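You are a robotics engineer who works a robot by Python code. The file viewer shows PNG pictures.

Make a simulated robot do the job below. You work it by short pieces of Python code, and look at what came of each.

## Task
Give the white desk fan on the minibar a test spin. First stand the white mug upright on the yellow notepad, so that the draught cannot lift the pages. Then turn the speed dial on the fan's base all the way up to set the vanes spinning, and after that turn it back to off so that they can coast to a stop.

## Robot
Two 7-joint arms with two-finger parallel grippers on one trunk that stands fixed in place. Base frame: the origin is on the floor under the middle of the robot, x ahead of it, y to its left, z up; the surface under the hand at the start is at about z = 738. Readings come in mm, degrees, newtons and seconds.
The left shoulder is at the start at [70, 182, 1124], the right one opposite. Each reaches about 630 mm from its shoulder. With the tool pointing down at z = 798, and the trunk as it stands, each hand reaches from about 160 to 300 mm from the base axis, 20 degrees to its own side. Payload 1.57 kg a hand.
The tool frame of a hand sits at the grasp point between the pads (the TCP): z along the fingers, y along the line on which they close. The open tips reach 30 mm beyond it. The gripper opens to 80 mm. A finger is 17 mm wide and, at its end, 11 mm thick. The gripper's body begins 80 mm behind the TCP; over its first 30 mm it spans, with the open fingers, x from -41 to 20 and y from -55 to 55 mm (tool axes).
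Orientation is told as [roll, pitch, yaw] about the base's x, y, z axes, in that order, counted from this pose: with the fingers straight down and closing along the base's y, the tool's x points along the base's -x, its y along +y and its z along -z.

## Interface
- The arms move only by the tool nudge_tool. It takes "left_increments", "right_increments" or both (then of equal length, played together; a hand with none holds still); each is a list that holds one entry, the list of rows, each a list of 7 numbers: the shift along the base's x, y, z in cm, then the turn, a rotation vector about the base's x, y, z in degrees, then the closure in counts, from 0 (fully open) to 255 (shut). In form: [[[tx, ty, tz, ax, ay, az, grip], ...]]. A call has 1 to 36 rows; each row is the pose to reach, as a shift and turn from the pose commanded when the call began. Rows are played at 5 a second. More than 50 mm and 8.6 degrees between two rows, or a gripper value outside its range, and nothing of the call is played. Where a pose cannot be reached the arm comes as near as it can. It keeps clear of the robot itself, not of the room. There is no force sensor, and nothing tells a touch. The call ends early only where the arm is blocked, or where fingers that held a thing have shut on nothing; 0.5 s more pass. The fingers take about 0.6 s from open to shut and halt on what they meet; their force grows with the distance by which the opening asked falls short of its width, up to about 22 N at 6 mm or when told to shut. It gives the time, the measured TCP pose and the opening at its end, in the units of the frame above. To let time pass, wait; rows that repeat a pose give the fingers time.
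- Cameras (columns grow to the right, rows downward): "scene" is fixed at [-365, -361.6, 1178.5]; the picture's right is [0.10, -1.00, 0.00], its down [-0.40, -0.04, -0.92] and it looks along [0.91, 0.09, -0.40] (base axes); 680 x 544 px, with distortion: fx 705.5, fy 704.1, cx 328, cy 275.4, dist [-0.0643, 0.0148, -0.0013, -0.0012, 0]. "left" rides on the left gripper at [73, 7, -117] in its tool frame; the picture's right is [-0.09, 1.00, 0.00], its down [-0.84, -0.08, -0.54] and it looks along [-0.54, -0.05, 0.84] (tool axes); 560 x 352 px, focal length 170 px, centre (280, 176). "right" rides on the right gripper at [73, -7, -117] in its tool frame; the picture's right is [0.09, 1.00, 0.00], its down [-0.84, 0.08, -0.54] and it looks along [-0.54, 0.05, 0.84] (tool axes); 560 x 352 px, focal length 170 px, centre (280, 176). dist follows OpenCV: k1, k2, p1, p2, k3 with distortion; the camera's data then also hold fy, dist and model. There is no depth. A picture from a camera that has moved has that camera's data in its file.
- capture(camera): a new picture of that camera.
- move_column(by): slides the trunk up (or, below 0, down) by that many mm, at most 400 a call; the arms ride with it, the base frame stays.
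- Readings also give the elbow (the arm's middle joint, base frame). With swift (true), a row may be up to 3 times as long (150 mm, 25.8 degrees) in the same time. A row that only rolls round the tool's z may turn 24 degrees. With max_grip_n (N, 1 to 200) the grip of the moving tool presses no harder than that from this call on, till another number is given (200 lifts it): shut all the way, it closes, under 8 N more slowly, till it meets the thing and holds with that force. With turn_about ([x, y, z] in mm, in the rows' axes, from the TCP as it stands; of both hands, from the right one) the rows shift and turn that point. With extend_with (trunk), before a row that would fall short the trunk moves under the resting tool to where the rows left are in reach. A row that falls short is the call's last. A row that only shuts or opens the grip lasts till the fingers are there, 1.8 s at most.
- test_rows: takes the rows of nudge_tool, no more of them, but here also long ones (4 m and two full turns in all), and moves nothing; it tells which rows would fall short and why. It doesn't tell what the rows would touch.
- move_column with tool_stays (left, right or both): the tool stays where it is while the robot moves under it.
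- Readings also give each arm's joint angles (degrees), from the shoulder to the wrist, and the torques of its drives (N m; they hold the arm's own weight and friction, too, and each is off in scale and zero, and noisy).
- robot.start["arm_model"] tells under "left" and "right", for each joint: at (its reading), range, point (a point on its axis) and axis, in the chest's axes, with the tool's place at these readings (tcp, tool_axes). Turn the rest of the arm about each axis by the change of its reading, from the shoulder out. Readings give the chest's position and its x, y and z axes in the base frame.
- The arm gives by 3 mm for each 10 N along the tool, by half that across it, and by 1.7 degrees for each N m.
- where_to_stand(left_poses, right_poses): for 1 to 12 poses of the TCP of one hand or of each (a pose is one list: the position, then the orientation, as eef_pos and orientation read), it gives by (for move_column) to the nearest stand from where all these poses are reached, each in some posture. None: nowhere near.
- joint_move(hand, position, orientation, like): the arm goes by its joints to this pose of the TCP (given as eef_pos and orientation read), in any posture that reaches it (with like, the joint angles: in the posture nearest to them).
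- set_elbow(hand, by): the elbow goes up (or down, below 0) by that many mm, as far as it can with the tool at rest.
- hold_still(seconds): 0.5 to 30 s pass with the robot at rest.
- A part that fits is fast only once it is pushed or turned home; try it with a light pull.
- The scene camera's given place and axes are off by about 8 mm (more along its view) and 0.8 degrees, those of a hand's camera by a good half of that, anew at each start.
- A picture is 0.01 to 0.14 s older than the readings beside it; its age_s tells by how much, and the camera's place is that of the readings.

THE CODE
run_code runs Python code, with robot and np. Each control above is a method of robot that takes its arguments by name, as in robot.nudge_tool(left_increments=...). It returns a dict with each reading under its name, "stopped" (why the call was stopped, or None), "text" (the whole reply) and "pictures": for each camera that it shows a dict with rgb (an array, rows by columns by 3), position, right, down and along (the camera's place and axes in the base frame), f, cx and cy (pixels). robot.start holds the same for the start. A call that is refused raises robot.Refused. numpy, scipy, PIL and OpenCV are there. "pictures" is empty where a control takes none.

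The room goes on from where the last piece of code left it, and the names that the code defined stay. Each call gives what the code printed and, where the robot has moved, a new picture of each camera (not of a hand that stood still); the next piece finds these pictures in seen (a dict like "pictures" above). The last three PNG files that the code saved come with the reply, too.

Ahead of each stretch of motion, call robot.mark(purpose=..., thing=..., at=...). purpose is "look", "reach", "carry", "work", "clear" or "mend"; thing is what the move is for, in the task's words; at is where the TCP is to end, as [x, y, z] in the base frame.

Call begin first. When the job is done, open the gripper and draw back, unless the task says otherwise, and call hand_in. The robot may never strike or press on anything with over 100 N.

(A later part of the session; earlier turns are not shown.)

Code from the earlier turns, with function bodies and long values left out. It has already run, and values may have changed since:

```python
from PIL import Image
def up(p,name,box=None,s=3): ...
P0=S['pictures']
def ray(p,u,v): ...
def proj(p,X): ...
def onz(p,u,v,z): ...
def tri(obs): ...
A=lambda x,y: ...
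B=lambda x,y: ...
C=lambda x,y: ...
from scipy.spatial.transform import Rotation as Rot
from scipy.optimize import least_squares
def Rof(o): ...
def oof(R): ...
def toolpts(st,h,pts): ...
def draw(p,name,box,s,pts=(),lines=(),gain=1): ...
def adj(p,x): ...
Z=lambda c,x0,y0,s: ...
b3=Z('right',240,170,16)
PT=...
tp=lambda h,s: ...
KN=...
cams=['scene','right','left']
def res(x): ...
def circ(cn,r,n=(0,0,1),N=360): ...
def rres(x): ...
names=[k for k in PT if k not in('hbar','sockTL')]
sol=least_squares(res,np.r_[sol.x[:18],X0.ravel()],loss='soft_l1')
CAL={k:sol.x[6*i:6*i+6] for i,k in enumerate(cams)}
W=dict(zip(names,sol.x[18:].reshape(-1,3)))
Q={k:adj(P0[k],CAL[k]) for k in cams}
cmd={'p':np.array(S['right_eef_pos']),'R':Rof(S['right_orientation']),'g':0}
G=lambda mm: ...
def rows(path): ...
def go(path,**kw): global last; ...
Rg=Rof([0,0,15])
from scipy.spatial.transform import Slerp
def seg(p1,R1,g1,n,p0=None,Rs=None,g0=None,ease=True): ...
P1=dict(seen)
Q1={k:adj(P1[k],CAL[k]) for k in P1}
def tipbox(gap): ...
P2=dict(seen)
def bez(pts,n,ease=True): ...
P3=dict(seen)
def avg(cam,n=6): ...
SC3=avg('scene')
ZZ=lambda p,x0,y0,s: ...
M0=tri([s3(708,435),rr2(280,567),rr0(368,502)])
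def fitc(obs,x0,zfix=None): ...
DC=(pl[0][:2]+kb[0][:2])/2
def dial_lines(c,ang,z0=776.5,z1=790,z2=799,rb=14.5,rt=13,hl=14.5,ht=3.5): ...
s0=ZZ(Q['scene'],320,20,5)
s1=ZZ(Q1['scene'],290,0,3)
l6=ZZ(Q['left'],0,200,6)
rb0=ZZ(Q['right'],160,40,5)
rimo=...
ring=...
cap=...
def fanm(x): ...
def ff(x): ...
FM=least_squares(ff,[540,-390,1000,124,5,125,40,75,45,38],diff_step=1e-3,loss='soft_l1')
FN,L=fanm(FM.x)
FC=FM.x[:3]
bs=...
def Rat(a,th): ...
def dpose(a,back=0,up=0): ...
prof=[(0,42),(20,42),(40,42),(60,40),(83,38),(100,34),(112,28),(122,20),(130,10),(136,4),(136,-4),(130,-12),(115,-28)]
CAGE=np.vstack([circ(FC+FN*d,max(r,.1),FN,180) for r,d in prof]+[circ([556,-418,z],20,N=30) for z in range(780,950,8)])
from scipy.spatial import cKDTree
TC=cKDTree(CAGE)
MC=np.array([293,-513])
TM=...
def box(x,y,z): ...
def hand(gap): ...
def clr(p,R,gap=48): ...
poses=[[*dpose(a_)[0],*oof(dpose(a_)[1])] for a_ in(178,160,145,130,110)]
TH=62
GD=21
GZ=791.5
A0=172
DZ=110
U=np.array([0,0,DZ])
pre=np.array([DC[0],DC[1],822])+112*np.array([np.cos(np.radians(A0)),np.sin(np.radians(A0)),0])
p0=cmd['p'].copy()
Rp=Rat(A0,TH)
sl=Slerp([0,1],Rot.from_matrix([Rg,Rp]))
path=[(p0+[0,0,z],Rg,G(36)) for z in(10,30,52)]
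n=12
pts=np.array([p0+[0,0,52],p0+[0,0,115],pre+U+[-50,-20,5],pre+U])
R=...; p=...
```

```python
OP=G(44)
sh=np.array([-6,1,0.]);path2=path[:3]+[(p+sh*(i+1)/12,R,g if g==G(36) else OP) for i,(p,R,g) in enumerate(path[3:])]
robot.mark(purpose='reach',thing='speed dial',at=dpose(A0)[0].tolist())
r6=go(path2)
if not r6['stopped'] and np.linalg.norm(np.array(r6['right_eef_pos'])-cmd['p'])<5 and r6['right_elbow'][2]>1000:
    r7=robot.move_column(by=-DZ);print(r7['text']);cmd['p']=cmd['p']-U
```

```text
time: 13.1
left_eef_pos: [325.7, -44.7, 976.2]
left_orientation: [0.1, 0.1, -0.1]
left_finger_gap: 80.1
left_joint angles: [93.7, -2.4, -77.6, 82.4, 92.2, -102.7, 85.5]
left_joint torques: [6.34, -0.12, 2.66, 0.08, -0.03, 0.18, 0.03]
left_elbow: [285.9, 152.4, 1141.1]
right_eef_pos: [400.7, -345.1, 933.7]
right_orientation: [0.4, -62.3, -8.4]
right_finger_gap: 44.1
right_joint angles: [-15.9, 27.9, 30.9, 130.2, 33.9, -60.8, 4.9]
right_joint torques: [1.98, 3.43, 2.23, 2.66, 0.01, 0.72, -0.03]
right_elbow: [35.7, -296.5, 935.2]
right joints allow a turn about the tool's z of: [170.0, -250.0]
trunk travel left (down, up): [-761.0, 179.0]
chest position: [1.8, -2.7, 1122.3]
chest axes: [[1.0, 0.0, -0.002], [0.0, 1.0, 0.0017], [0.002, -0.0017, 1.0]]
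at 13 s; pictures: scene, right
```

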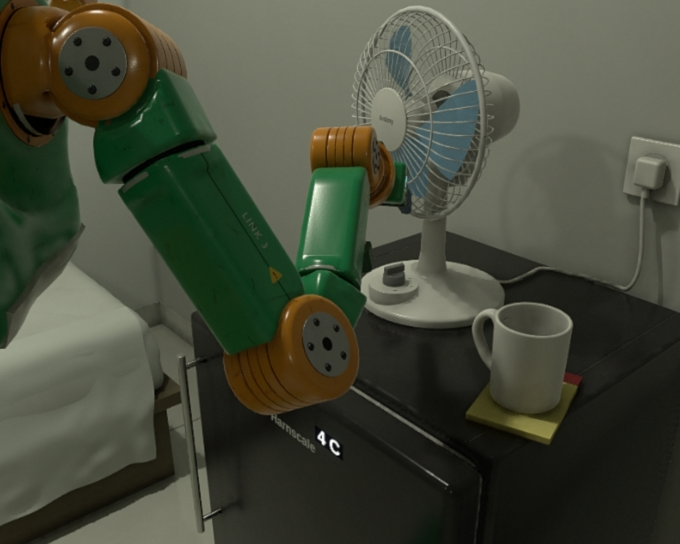

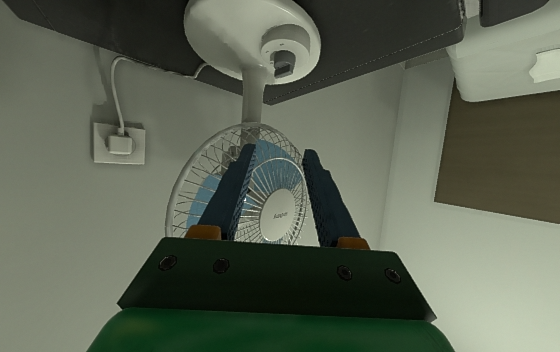

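```python
R6=avg('right',3);SC6=avg('scene',3)
DL=lambda ang:dial_lines(DC,ang,776.5,792,803,15.8,14.3,15,3.5)
draw(R6,'b.png',(245,15,325,90),12,gain=1.1)
robot.mark(purpose='reach',thing='speed dial',at=dpose(A0)[0].tolist())
r7=robot.move_column(by=-DZ);print(r7['text']);cmd['p']=cmd['p']-U
R7=avg('right',3);L7=avg('left',3);SC7=avg('scene',3)
def around(p,name,X,w,s,**kw):
    u,v=proj(p,X)[0];draw(p,name,(int(u-w),int(v-w),int(u+w),int(v+w)),s,**kw);return int(u-w),int(v-w)
D3=[*DC,788]
print(around(R7,'a.png',D3,45,11,lines=DL(-56)),around(L7,'c.png',D3,35,14,lines=DL(-56)))
```

```text
time: 14.9
left_eef_pos: [325.0, -43.3, 866.7]
left_orientation: [0.1, 0.1, -0.1]
left_finger_gap: 80.1
left_joint angles: [94.0, -2.2, -77.9, 82.6, 92.5, -102.5, 85.6]
left_joint torques: [5.95, 0.39, 2.41, -0.03, -0.1, 0.24, -0.03]
left_elbow: [289.1, 151.9, 1032.2]
right_eef_pos: [400.9, -345.3, 825.5]
right_orientation: [0.5, -62.1, -8.4]
right_finger_gap: 44.1
right_joint angles: [-16.0, 28.9, 30.6, 130.0, 33.9, -60.8, 5.8]
right_joint torques: [2.0, 2.58, 1.78, 2.36, -0.1, 0.76, -0.04]
right_elbow: [35.4, -299.3, 831.6]
trunk travel left (down, up): [-651.0, 289.0]
chest position: [1.9, -1.6, 1015.2]
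chest axes: [[1.0, 0.0, -0.0018], [0.0, 1.0, 0.0017], [0.0018, -0.0017, 1.0]]
(231, 95) (88, 217)
at 15 s; pictures: scene, right, left, b.png, a.png, c.png
```

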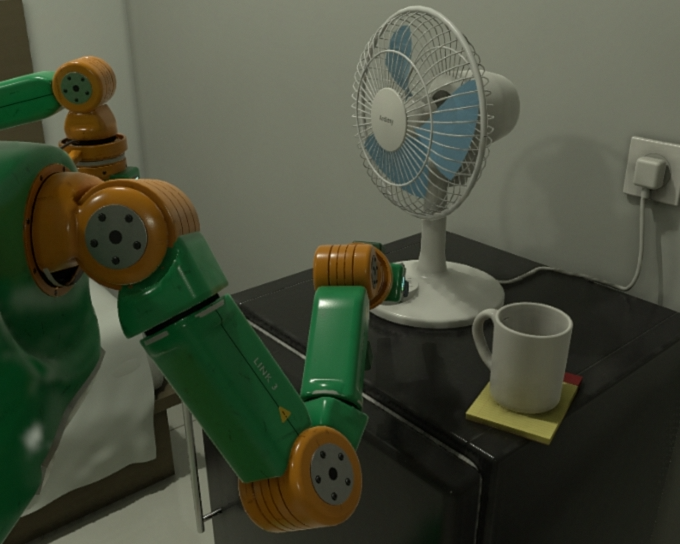

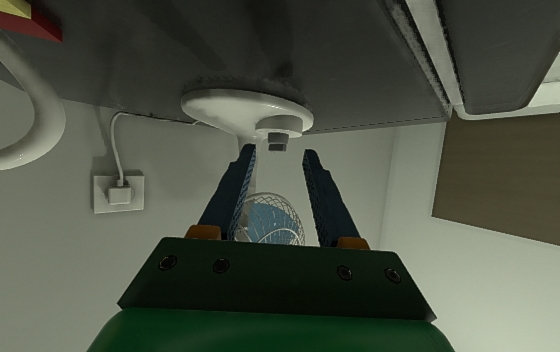

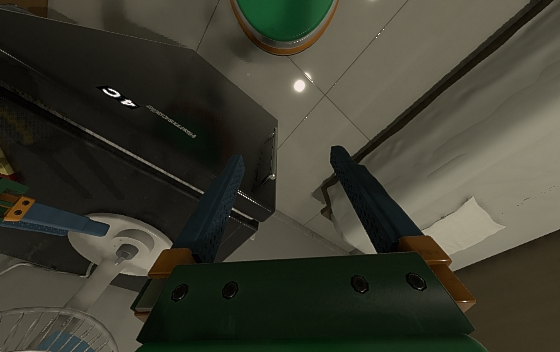

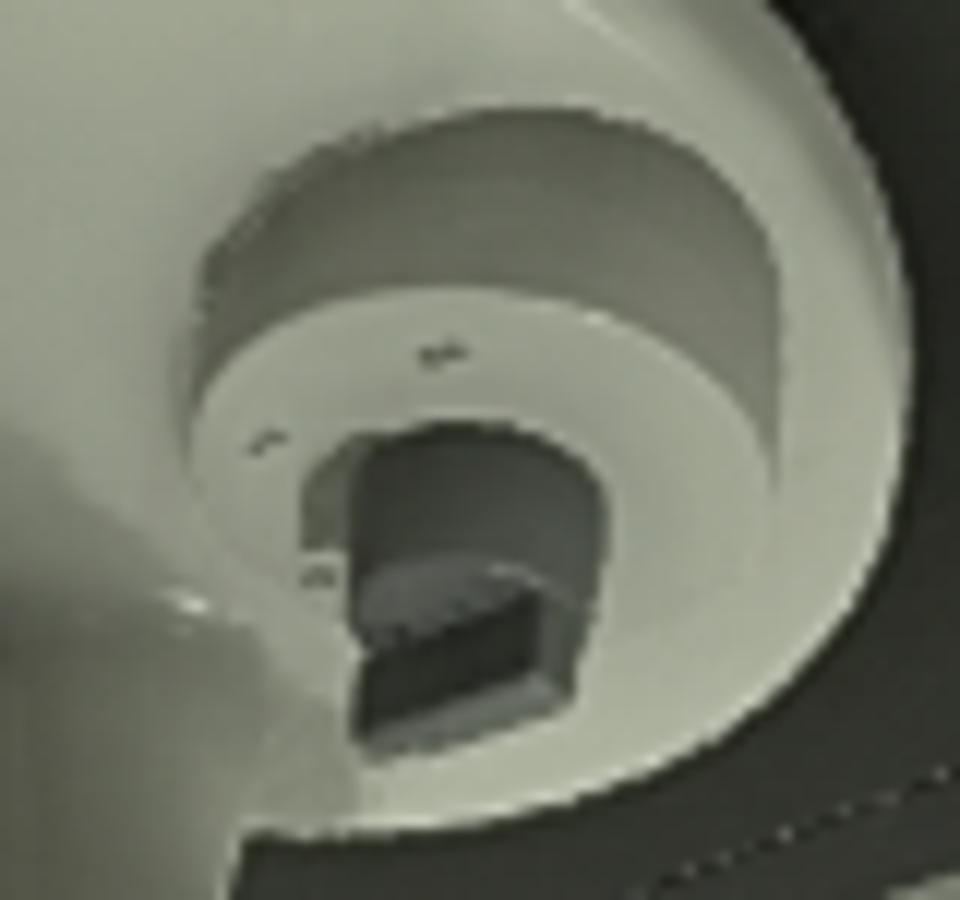

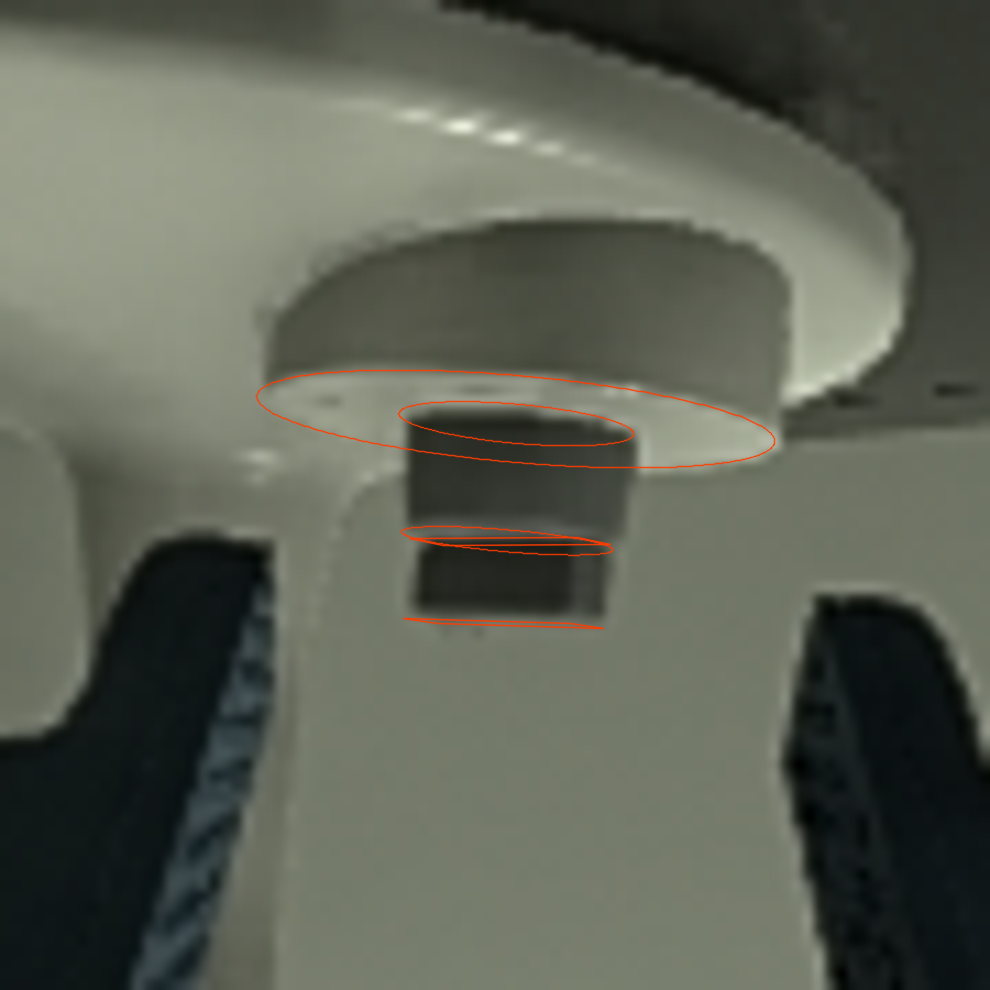

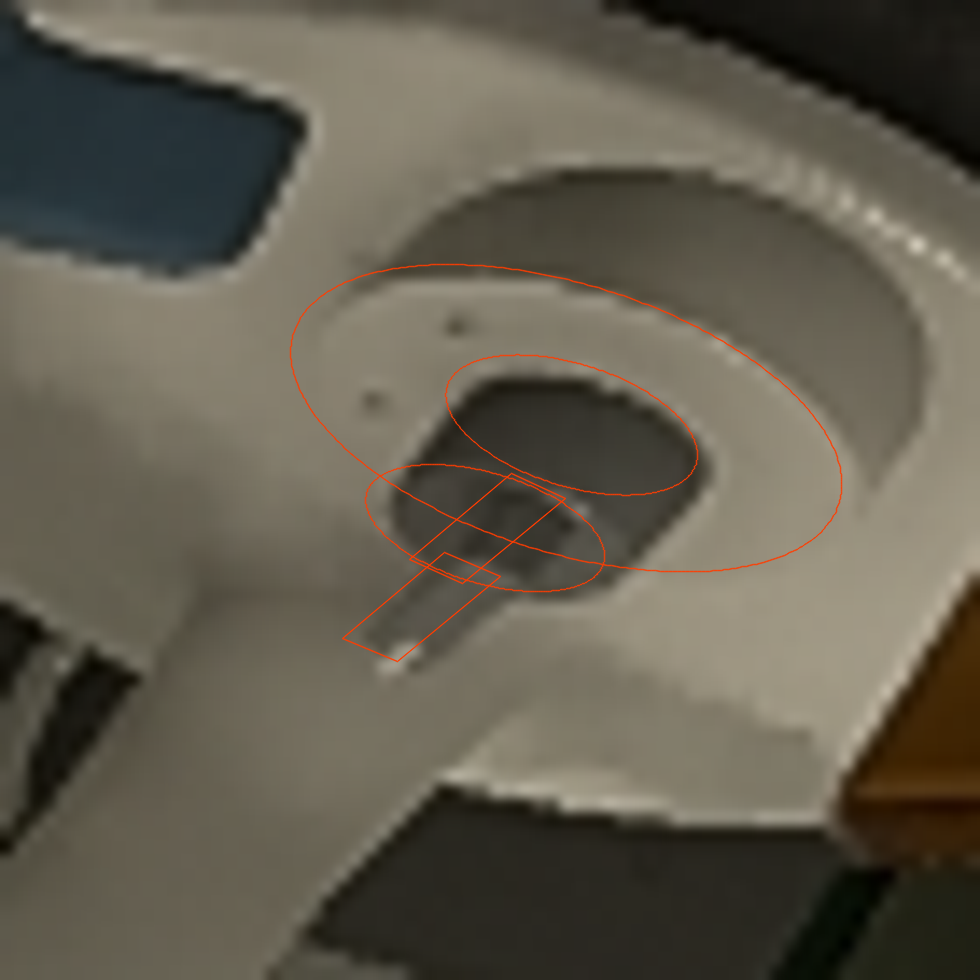

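```python
def rebase(r): cmd['p']=np.array(r['right_eef_pos']);cmd['R']=Rof(r['right_orientation'])
rebase(r7)
DC=np.array([521.0,-363.9]);D3=[*DC,788]
robot.mark(purpose='reach',thing='speed dial',at=dpose(A0)[0].tolist())
p,R=dpose(A0,back=14,up=1)
r8=go(seg(p,R,OP,6));print(p,oof(R))
R8=avg('right',3);L8=avg('left',3)
t=toolpts(r8,'right',tipbox(44))
print(around(R8,'a.png',D3,50,10,lines=DL(-56),pts=t),around(L8,'c.png',D3,35,14,lines=DL(-56),pts=t))
```

```text
time: 17.1
left_eef_pos: [325.5, -43.5, 866.7]
left_orientation: [0.1, 0.1, 0.0]
left_finger_gap: 80.1
left_joint angles: [94.0, -2.2, -77.9, 82.8, 92.5, -102.4, 85.7]
left_joint torques: [6.51, -0.3, 2.66, 0.06, -0.03, 0.15, 0.01]
left_elbow: [289.1, 151.9, 1032.2]
right_eef_pos: [491.7, -360.3, 806.9]
right_orientation: [-0.3, -61.9, -7.6]
right_finger_gap: 44.1
right_joint angles: [8.3, 32.4, 13.6, 101.9, 29.3, -53.6, 2.7]
right_joint torques: [4.69, 3.74, 2.12, 3.04, -0.03, 0.69, -0.01]
right_elbow: [116.5, -301.7, 837.8]
right joints allow a turn about the tool's z of: [310.0, -250.0]
trunk travel left (down, up): [-651.0, 289.0]
chest position: [3.0, -1.6, 1014.0]
chest axes: [[1.0, 0.0, -0.0025], [0.0, 1.0, 0.0018], [0.0025, -0.0018, 1.0]]
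[ 490.4  -359.6   808.93] [ -0. -62.  -8.]
(230, 102) (89, 217)
at 17 s; pictures: scene, right, a.png, c.png
```

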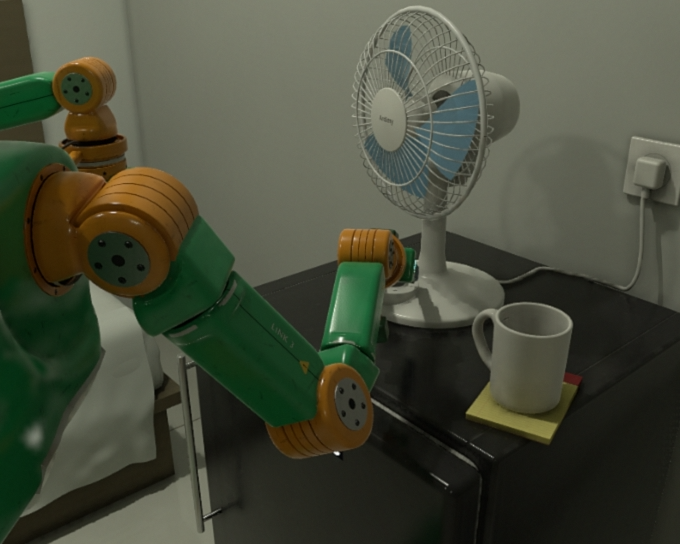

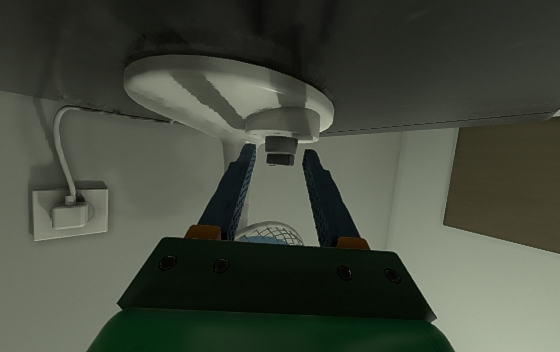

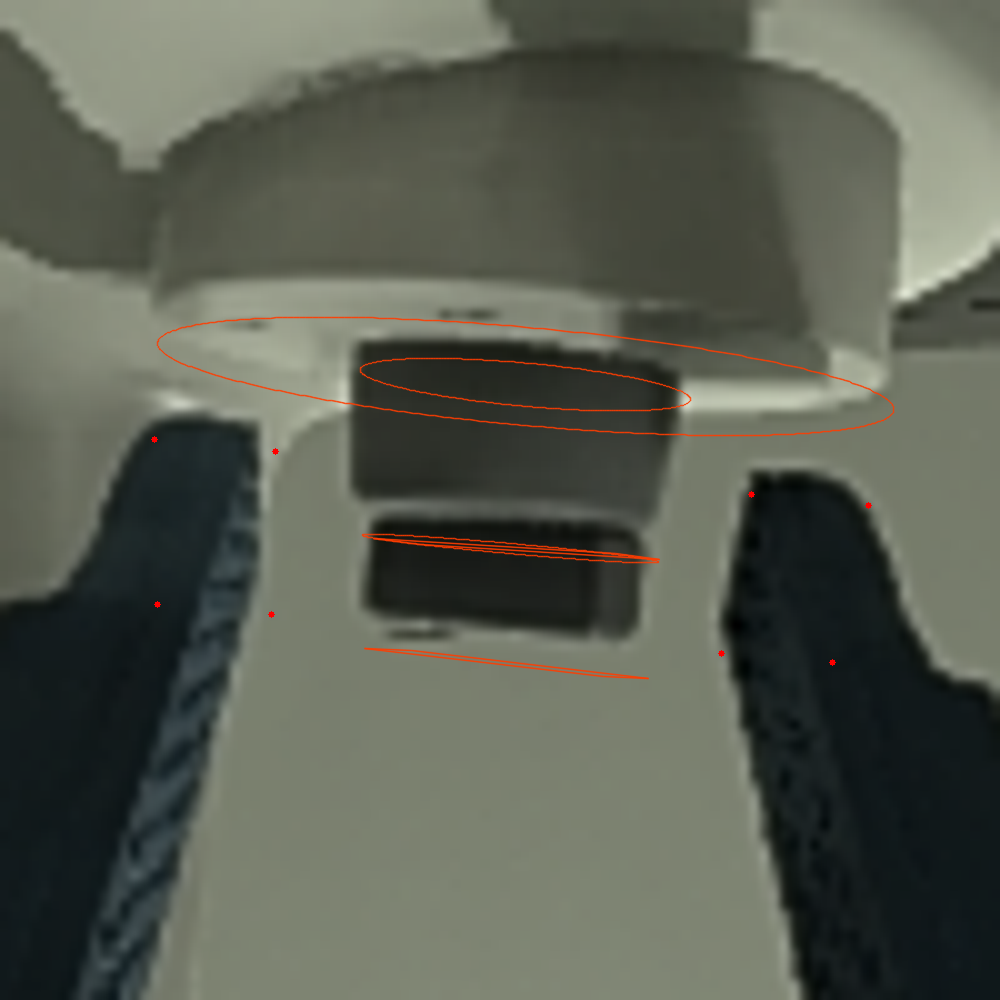

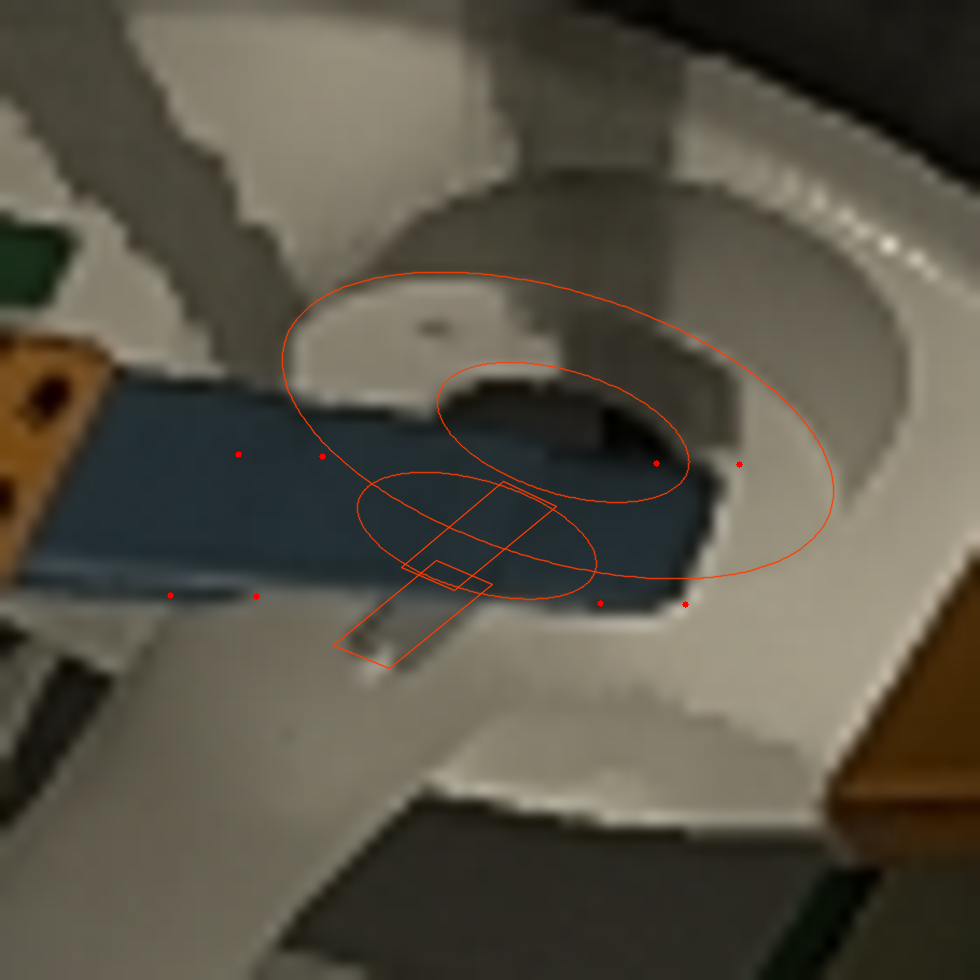

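```python
def unadj(q,x):
    p=dict(q);M2=np.stack([q['right'],q['down'],q['along']],1);M=M2@Rot.from_rotvec(np.radians(x[3:6])).as_matrix().T
    p['position']=q['position']-M@x[:3];p['right'],p['down'],p['along']=M.T;return p
V={'scene':('scene',P0['scene']),'right':('right',P0['right']),'left':('left',P0['left']),'r2':('right',P2['right']),'r1':('right',P1['right']),'r3':('right',P3['right']),
'r6':('right',unadj(R6,CAL['right'])),'r7':('right',unadj(R7,CAL['right'])),'r8':('right',unadj(R8,CAL['right'])),'l7':('left',unadj(L7,CAL['left']))}
z6=Z('r6',245,15,12);z7=Z('r7',231,95,11);z8=Z('r8',230,102,10);zl=Z('l7',88,217,14);z2=Z('r2',175,195,14);zs=Z('scene',355,245,13);z1=Z('r1',60,0,4);z3=Z('r3',150,40,5)
PT2={k:list(PT[k]) for k in names}
PT2['m0']=[zs(708,435),z2(280,567),b3(368,502),z6(318,573)]
PT2['m1']+=[zs(728,539),z2(284,402),z6(266,442),z7(328,400),z8(250,324),zl(374,403)]
PT2['m2']+=[zs(522,589),z2(518,360),z6(442,353),z7(482,388),z8(468,314),zl(457,326)]
PT2['pointer']+=[z7(460,632),z8(422,633),zl(398,660)]
PT2['fl']+=[z1(330,350)];PT2['fr']+=[z1(9,84)];PT2['nl']+=[z3(809,393)];PT2['nr']+=[z3(541,68)]
PT2['hub']+=[('r6',280,214.5)]
nm=list(PT2);vs=list(V)
X0=np.array([W.get(k,M0[0]) for k in nm])
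def res2(x):
    C_={k:x[6*i:6*i+6] for i,k in enumerate(cams)};E=x[18:18+6*len(vs)].reshape(-1,6);X=x[18+6*len(vs):].reshape(-1,3)
    QQ={k:adj(V[k][1],C_[V[k][0]]+E[i]) for i,k in enumerate(vs)};r=[]
    for k,Xk in zip(nm,X):
        for cc,u,v in PT2[k]: r+=list((proj(QQ[cc],Xk)[0]-[u,v])/(0.4 if k not in('hub','pointer') else 1.))
    for Xk,(cc,u,v) in KN: r+=list((proj(QQ[cc],Xk)[0]-[u,v])/1.)
    r+=list(x[:6]/[5,5,8,.5,.5,.5])+list(x[6:12]/[3,3,4,.3,.3,.3])+list(x[12:18]/[3,3,4,.3,.3,.3])+list((E/[.7,.7,.7,.15,.15,.15]).ravel())
    r+=list((X[:6,2]-X[:6,2].mean())/0.5)
    return np.array(r)
s2=least_squares(res2,np.r_[sol.x[:18],np.zeros(6*len(vs)),X0.ravel()],loss='soft_l1')
W2=dict(zip(nm,s2.x[18+6*len(vs):].reshape(-1,3)));print(s2.cost,s2.x[:18].reshape(3,6),s2.x[18:18+6*len(vs)].reshape(-1,6),W2,sep='\n')
print(W2['m0'][:2]+[-14.2,21.6],W2['m1'][:2]+[10.7,23.9],W2['m2'][:2]+[26.1,1.9])
```

```text
21.570362068254518
[[ -0.02   0.86 -14.44  -0.17  -0.17   0.49]
 [  0.43   2.6    1.63   0.14  -0.    -0.29]
 [ -4.45   0.64   2.41   0.28  -0.12   0.28]]
[[-0.    0.02 -0.05 -0.01 -0.01  0.03]
 [ 0.23 -0.06  0.14 -0.04  0.02  0.  ]
 [ 0.01  0.36  0.09 -0.02  0.02 -0.03]
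 [ 0.37  0.2   0.08 -0.03  0.07 -0.03]
 [ 0.03  0.1  -0.03  0.01 -0.   -0.05]
 [-0.34 -0.09  0.11  0.01 -0.05 -0.04]
 [ 0.26 -0.44 -0.33  0.15  0.04  0.08]
 [-0.2  -0.26 -0.03  0.06 -0.04 -0.  ]
 [-0.33  1.05  0.08 -0.09 -0.04 -0.02]
 [-0.15 -0.31 -0.03  0.08 -0.05  0.1 ]]
{'nl': array([ 253.64, -445.11,  747.02]), 'nr': array([ 214.08, -526.12,  746.66]), 'yl': array([ 355.07, -495.19,  747.18]), 'yr': array([ 316.65, -576.58,  746.91]), 'fr': array([ 334.86, -585.75,  747.15]), 'fl': array([ 375.54, -504.71,  747.02]), 'backcorner': array([ 508.91, -790.28,  735.43]), 'pointer': array([ 526.59, -373.24,  802.89]), 'hub': array([ 512.3 , -352.38, 1004.38]), 'm1': array([ 509.49, -388.91,  775.93]), 'm2': array([ 494.4 , -367.09,  776.08]), 'm0': array([ 535.01, -386.71,  776.39])}
[ 520.81 -365.11] [ 520.19 -365.01] [ 520.5  -365.19]
at 17 s; pictures: none, as the robot has not moved
```

```python
CAL={k:s2.x[6*i:6*i+6] for i,k in enumerate(cams)}
DC=np.array([520.5,-364.8]);D3=[*DC,788]
cmd['p']=cmd['p']+[0.8,-0.4,-1.2]
p,R=dpose(A0)
robot.mark(purpose='reach',thing='speed dial',at=p.tolist())
r9=go(seg(p,R,OP,3)+[(p,R,255)],max_grip_n=15);print(p,oof(R))
def look(r,ang,gap=None):
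    global Rr,Ll,Ss
    Rr=avg('right',2);Ll=avg('left',2);Ss=avg('scene',1)
    t=toolpts(r,'right',tipbox(r['right_finger_gap']))
    print('grip point',toolpts(r,'right',[[0,0,GD]]))
    print(around(Rr,'a.png',D3,50,9,lines=DL(ang),pts=t,gain=1.3),around(Ll,'c.png',D3,35,12,lines=DL(ang),pts=t,gain=1.3))
look(r9,-56)
```

```text
time: 19.3
left_eef_pos: [325.8, -43.4, 866.6]
left_orientation: [0.1, 0.2, -0.1]
left_finger_gap: 80.1
left_joint angles: [94.0, -2.4, -77.9, 82.6, 92.5, -102.4, 85.7]
left_joint torques: [6.32, -0.16, 2.63, 0.23, 0.01, 0.12, 0.06]
left_elbow: [285.6, 150.4, 1032.2]
right_eef_pos: [502.6, -360.9, 800.3]
right_orientation: [-0.1, -61.7, -7.9]
right_finger_gap: 31.2
right_joint angles: [11.1, 32.0, 11.7, 97.2, 29.2, -51.4, 1.6]
right_joint torques: [5.87, 4.21, 3.22, 2.36, -0.6, 0.93, 0.04]
right_elbow: [126.0, -301.0, 837.3]
right joints allow a turn about the tool's z of: [310.0, -290.0]
trunk travel left (down, up): [-651.0, 289.0]
chest position: [3.8, -1.6, 1013.6]
chest axes: [[1.0, 0.0002, -0.003], [-0.0002, 1.0, 0.001], [0.003, -0.001, 1.0]]
[ 502.14 -362.22  801.36] [ -0. -62.  -8.]
grip point [[ 520.91 -363.48  790.34]]
(228, 106) (89, 218)
at 19 s; pictures: scene, right, a.png, c.png
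```

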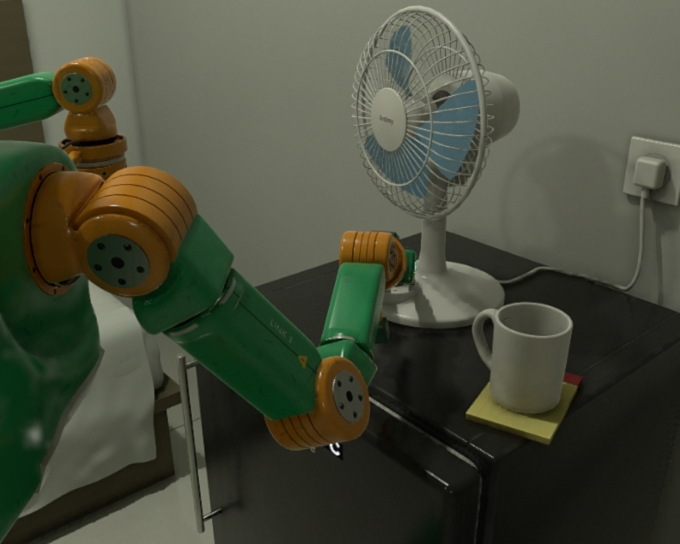

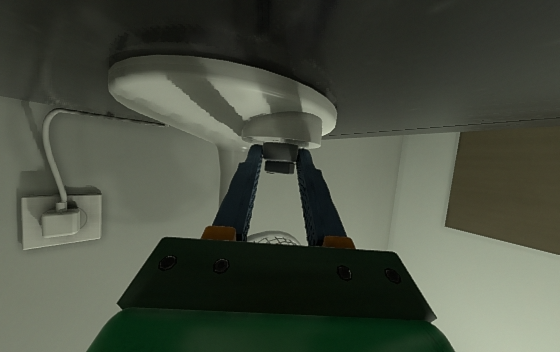

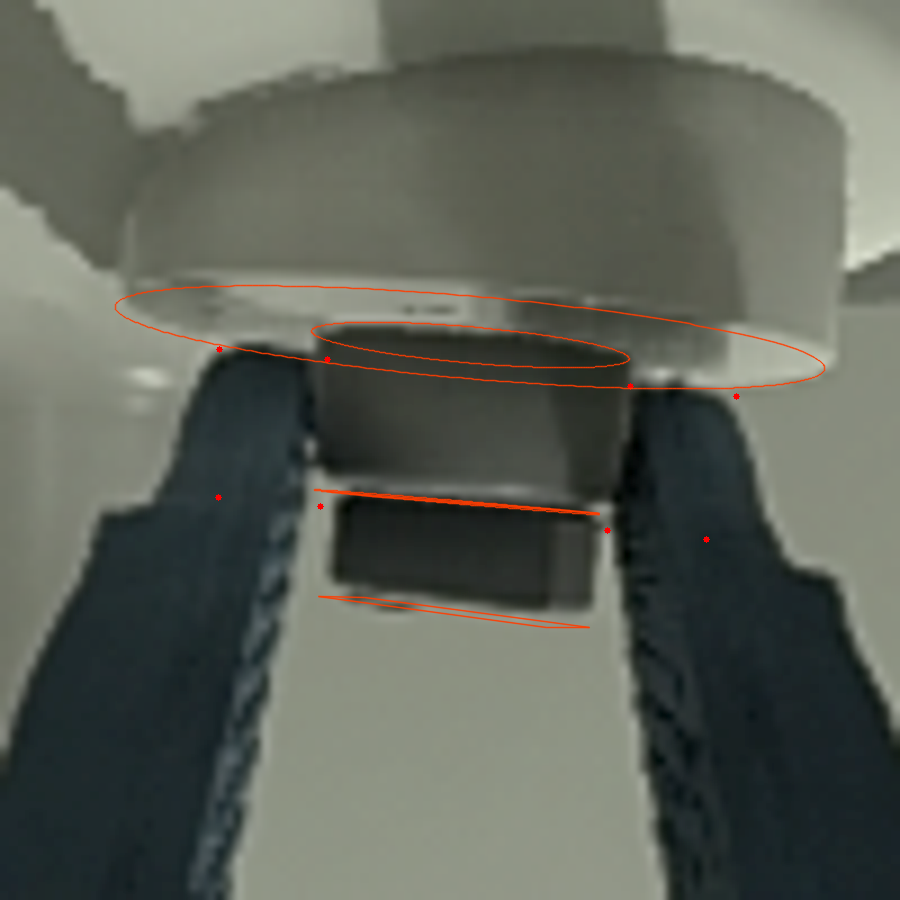

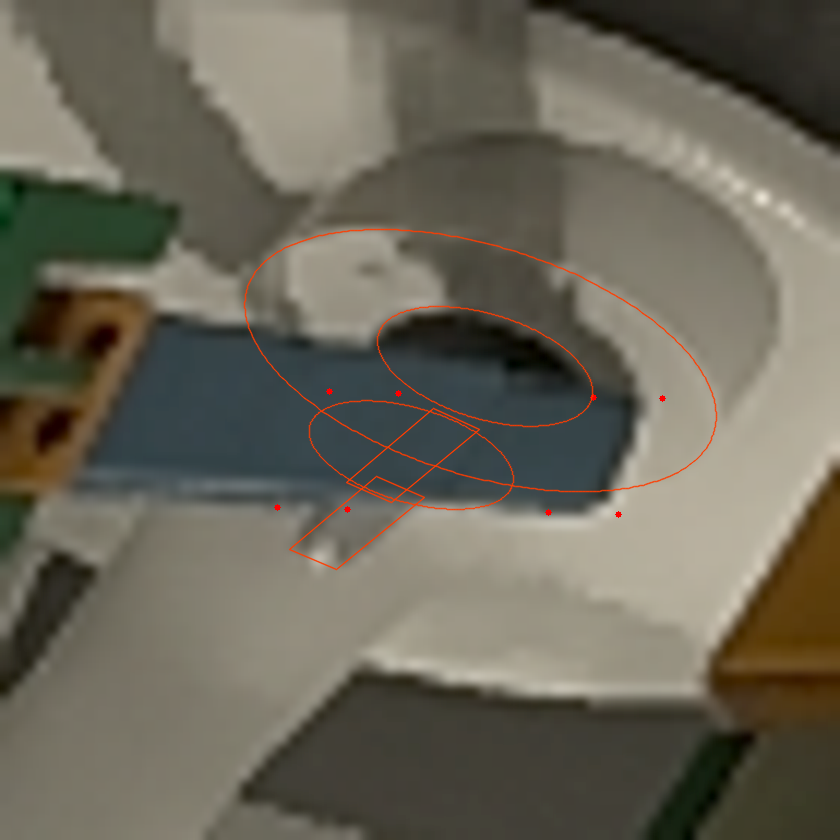

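```python
DC=np.array([520.7,-364.2]);D3=[*DC,788];GZ=792
def arc(a0,a1,g,n=10,**kw):
    out=[]
    for i in range(1,n+1):
        t=i/n;e=0.45*t+0.55*(1-np.cos(np.pi*t))/2
        out.append((*dpose(a0+(a1-a0)*e,**kw),g))
    return out
pa=arc(172,111,255)
print(robot.test_rows(right_increments=rows(pa))['text'])
robot.mark(purpose='work',thing='speed dial',at=pa[-1][0].tolist())
r10=go(pa)
look(r10,-116)
```

```text
every row is in reach
time: 21.8
left_eef_pos: [325.6, -43.7, 866.6]
left_orientation: [0.1, 0.2, -0.1]
left_finger_gap: 80.1
left_joint angles: [94.0, -2.4, -77.9, 82.6, 92.5, -102.4, 85.8]
left_joint torques: [6.61, -0.58, 2.73, -0.09, 0.01, 0.1, 0.03]
left_elbow: [285.6, 150.4, 1032.2]
right_eef_pos: [514.0, -346.7, 800.7]
right_orientation: [-0.7, -62.0, -68.8]
right_finger_gap: 31.1
right_joint angles: [47.0, -3.9, 4.5, 55.0, -63.4, -76.7, 68.6]
right_joint torques: [8.9, 0.07, -1.44, 4.12, -0.97, 0.77, 0.01]
right_elbow: [242.2, -171.5, 880.8]
right joints allow a turn about the tool's z of: [100.0, -270.0]
trunk travel left (down, up): [-651.0, 289.0]
chest position: [3.8, -1.9, 1013.6]
chest axes: [[1.0, -0.0001, -0.003], [0.0001, 1.0, 0.0013], [0.003, -0.0013, 1.0]]
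grip point [[ 520.47 -364.08  790.84]]
(230, 107) (90, 218)
at 22 s; pictures: scene, right, a.png, c.png
```

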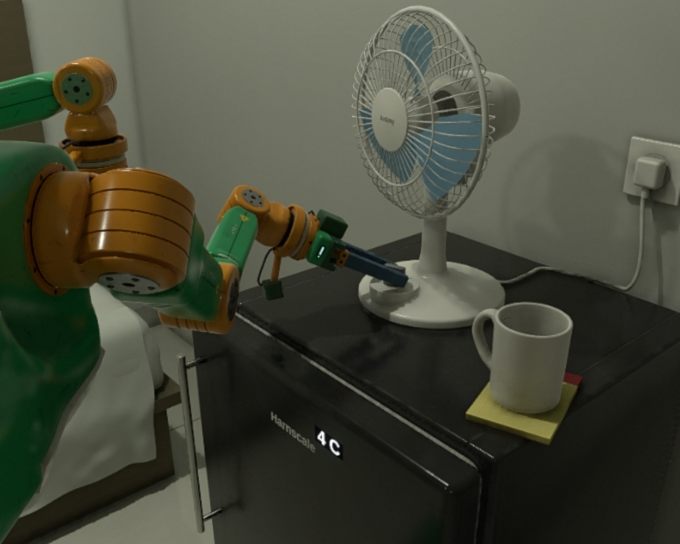

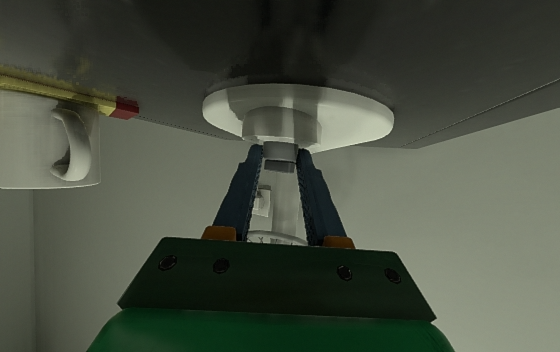

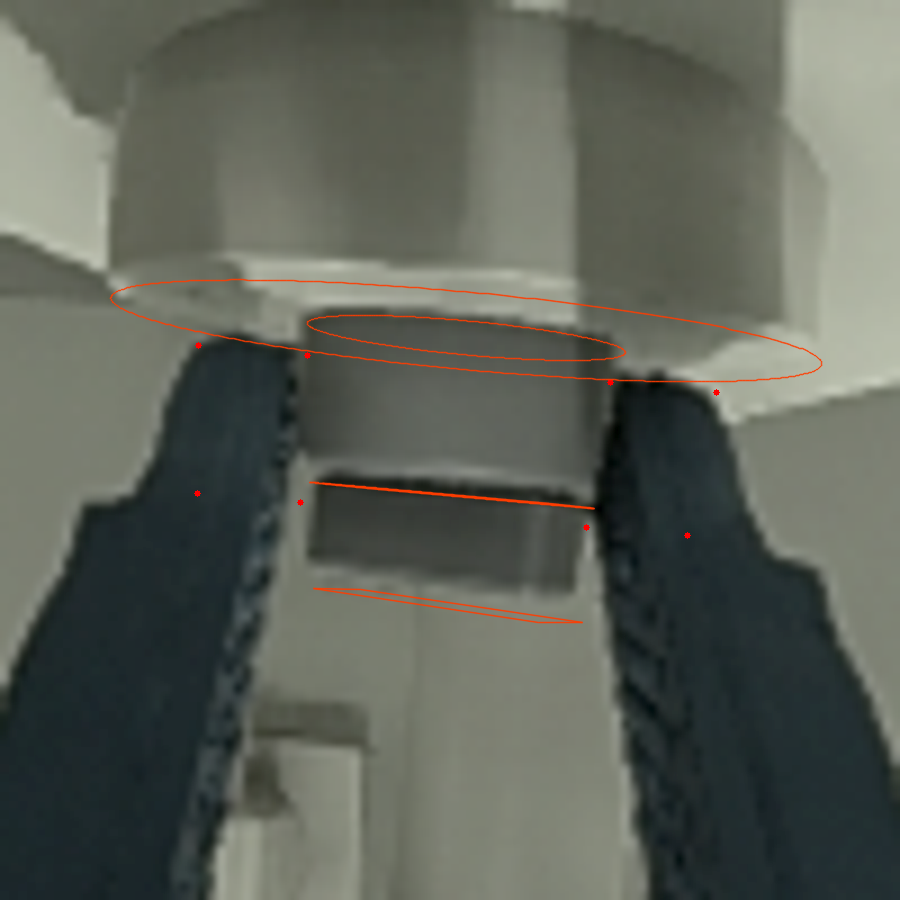

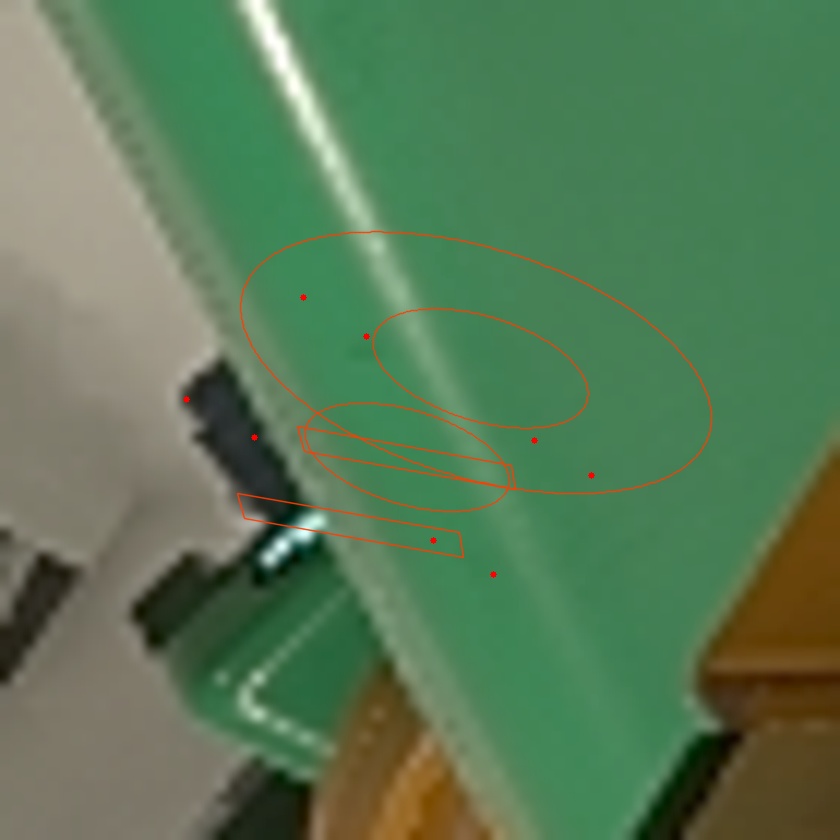

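```python
pa=[(*dpose(111),OP)]+arc(111,174,OP,10,up=0.5)
pa+=[(pa[-1][0],pa[-1][1],255)]
robot.mark(purpose='reach',thing='speed dial',at=pa[-1][0].tolist())
r11=go(pa)
look(r11,-116)
```

```text
time: 26.1
left_eef_pos: [325.2, -43.5, 866.8]
left_orientation: [0.1, 0.1, -0.1]
left_finger_gap: 80.1
left_joint angles: [93.9, -2.2, -77.9, 82.6, 92.4, -102.4, 85.6]
left_joint torques: [6.1, -0.41, 2.62, -0.2, 0.0, 0.16, -0.03]
left_elbow: [287.4, 154.3, 1031.6]
right_eef_pos: [502.5, -362.4, 801.7]
right_orientation: [-0.6, -61.8, -5.7]
right_finger_gap: 31.1
right_joint angles: [11.7, 30.9, 13.8, 96.4, 32.0, -52.3, -3.7]
right_joint torques: [3.74, 2.71, 1.42, 2.56, 0.19, 0.37, 0.02]
right_elbow: [127.1, -300.3, 836.9]
right joints allow a turn about the tool's z of: [310.0, -290.0]
trunk travel left (down, up): [-651.0, 289.0]
chest position: [2.9, -1.8, 1014.0]
chest axes: [[1.0, -0.0001, -0.0017], [0.0001, 1.0, 0.0016], [0.0017, -0.0016, 1.0]]
grip point [[ 520.89 -364.46  791.78]]
(231, 106) (90, 218)
at 26 s; pictures: scene, right, a.png, c.png
```

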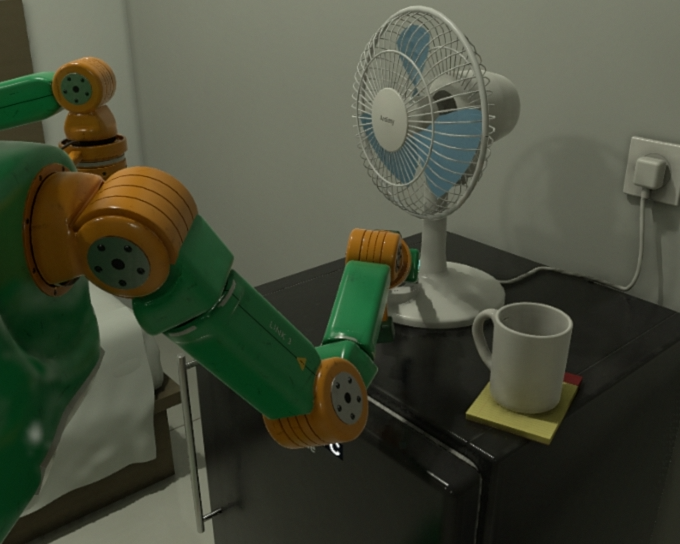

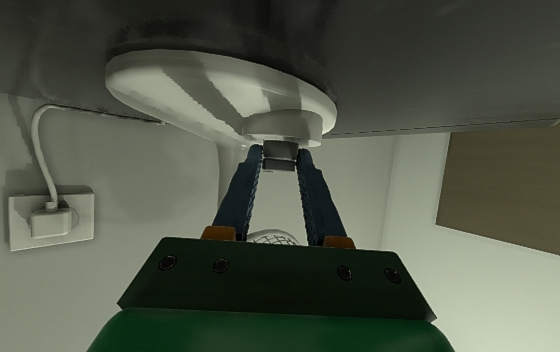

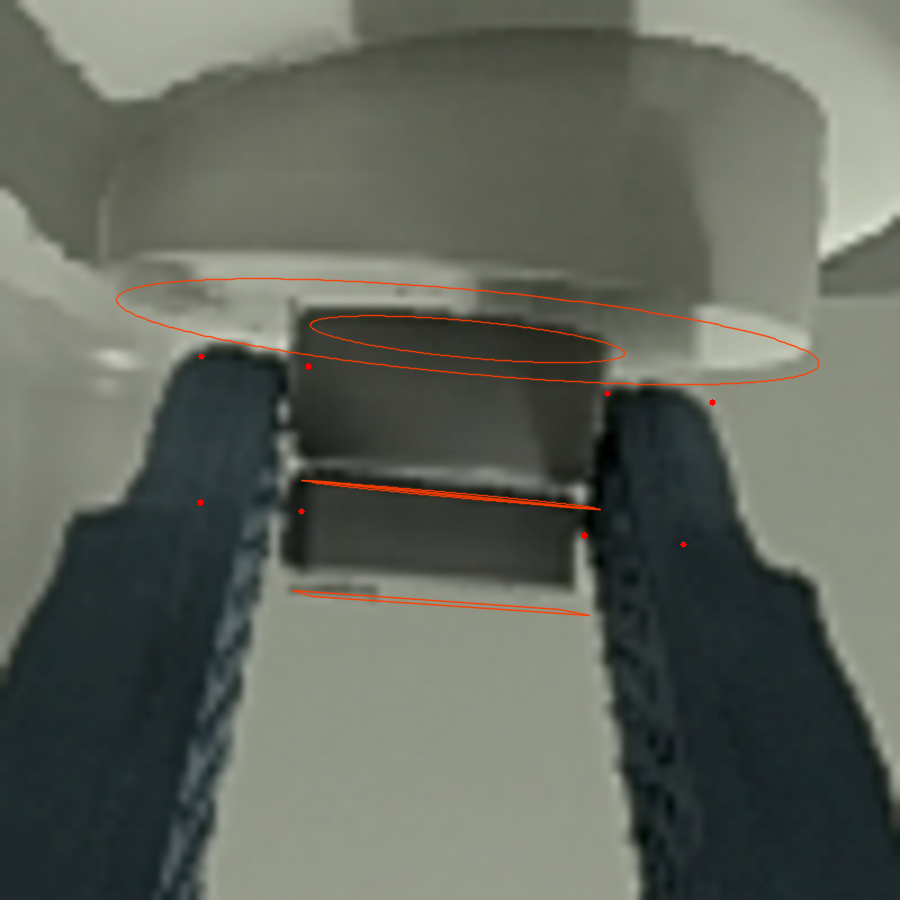

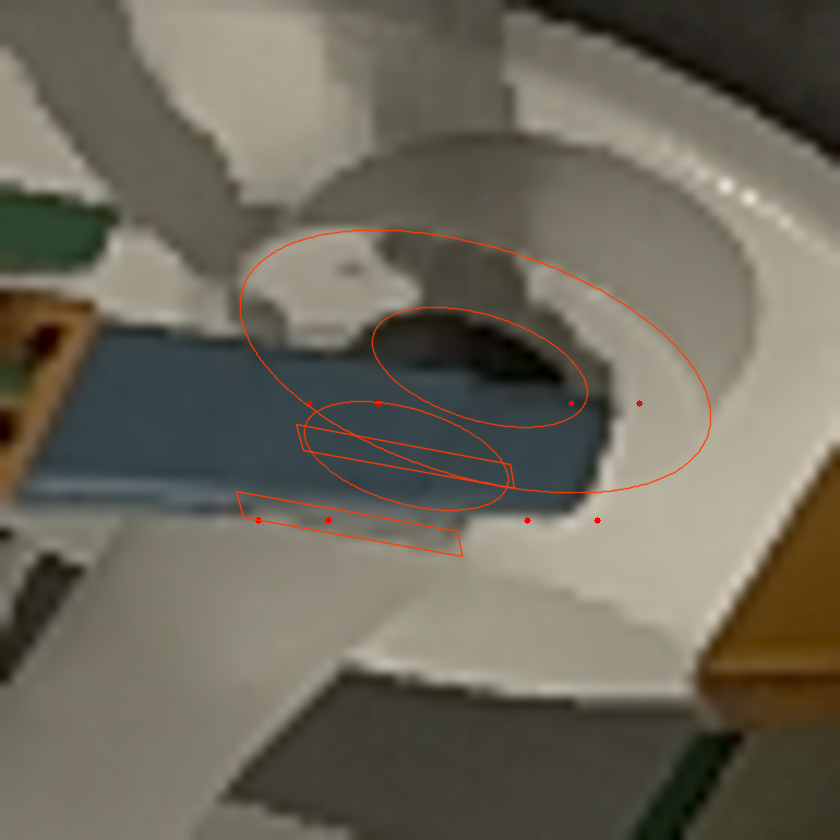

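```python
Rr11=Rr
pa=arc(174,109,255,11,up=0.5)
robot.mark(purpose='work',thing='speed dial',at=pa[-1][0].tolist())
r12=go(pa)
look(r12,-176)
draw(Ss,'c.png',(365,245,425,305),14,lines=DL(-176)[2:],gain=1.4)
fr=[robot.capture(camera='scene') for _ in range(5)]
print([f.get('time') for f in fr])
Image.fromarray(np.hstack([f['pictures']['scene']['rgb'][0:340,340:520] for f in fr])).resize((1350,510)).save('b.png')
```

```text
time: 29.0
left_eef_pos: [325.2, -43.4, 866.8]
left_orientation: [0.1, 0.1, -0.1]
left_finger_gap: 80.1
left_joint angles: [94.0, -2.4, -77.9, 82.6, 92.4, -102.4, 85.7]
left_joint torques: [6.13, -0.03, 2.62, -0.07, 0.0, 0.15, 0.01]
left_elbow: [287.7, 151.0, 1032.8]
right_eef_pos: [514.4, -345.7, 800.5]
right_orientation: [-0.2, -62.2, -70.8]
right_finger_gap: 31.1
right_joint angles: [49.5, -5.0, 7.1, 50.8, -66.8, -76.2, 70.9]
right_joint torques: [7.42, -0.34, -0.61, 2.26, 0.05, 0.38, 0.04]
right_elbow: [250.4, -164.9, 888.3]
right joints allow a turn about the tool's z of: [100.0, -260.0]
trunk travel left (down, up): [-651.0, 289.0]
chest position: [2.6, -1.5, 1014.0]
chest axes: [[1.0, -0.0003, -0.0023], [0.0003, 1.0, 0.0009], [0.0023, -0.0009, 1.0]]
grip point [[ 520.44 -363.27  790.71]]
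(230, 106) (90, 218)
[None, None, None, None, None]
at 30 s; pictures: scene, right, a.png, c.png, b.png
```

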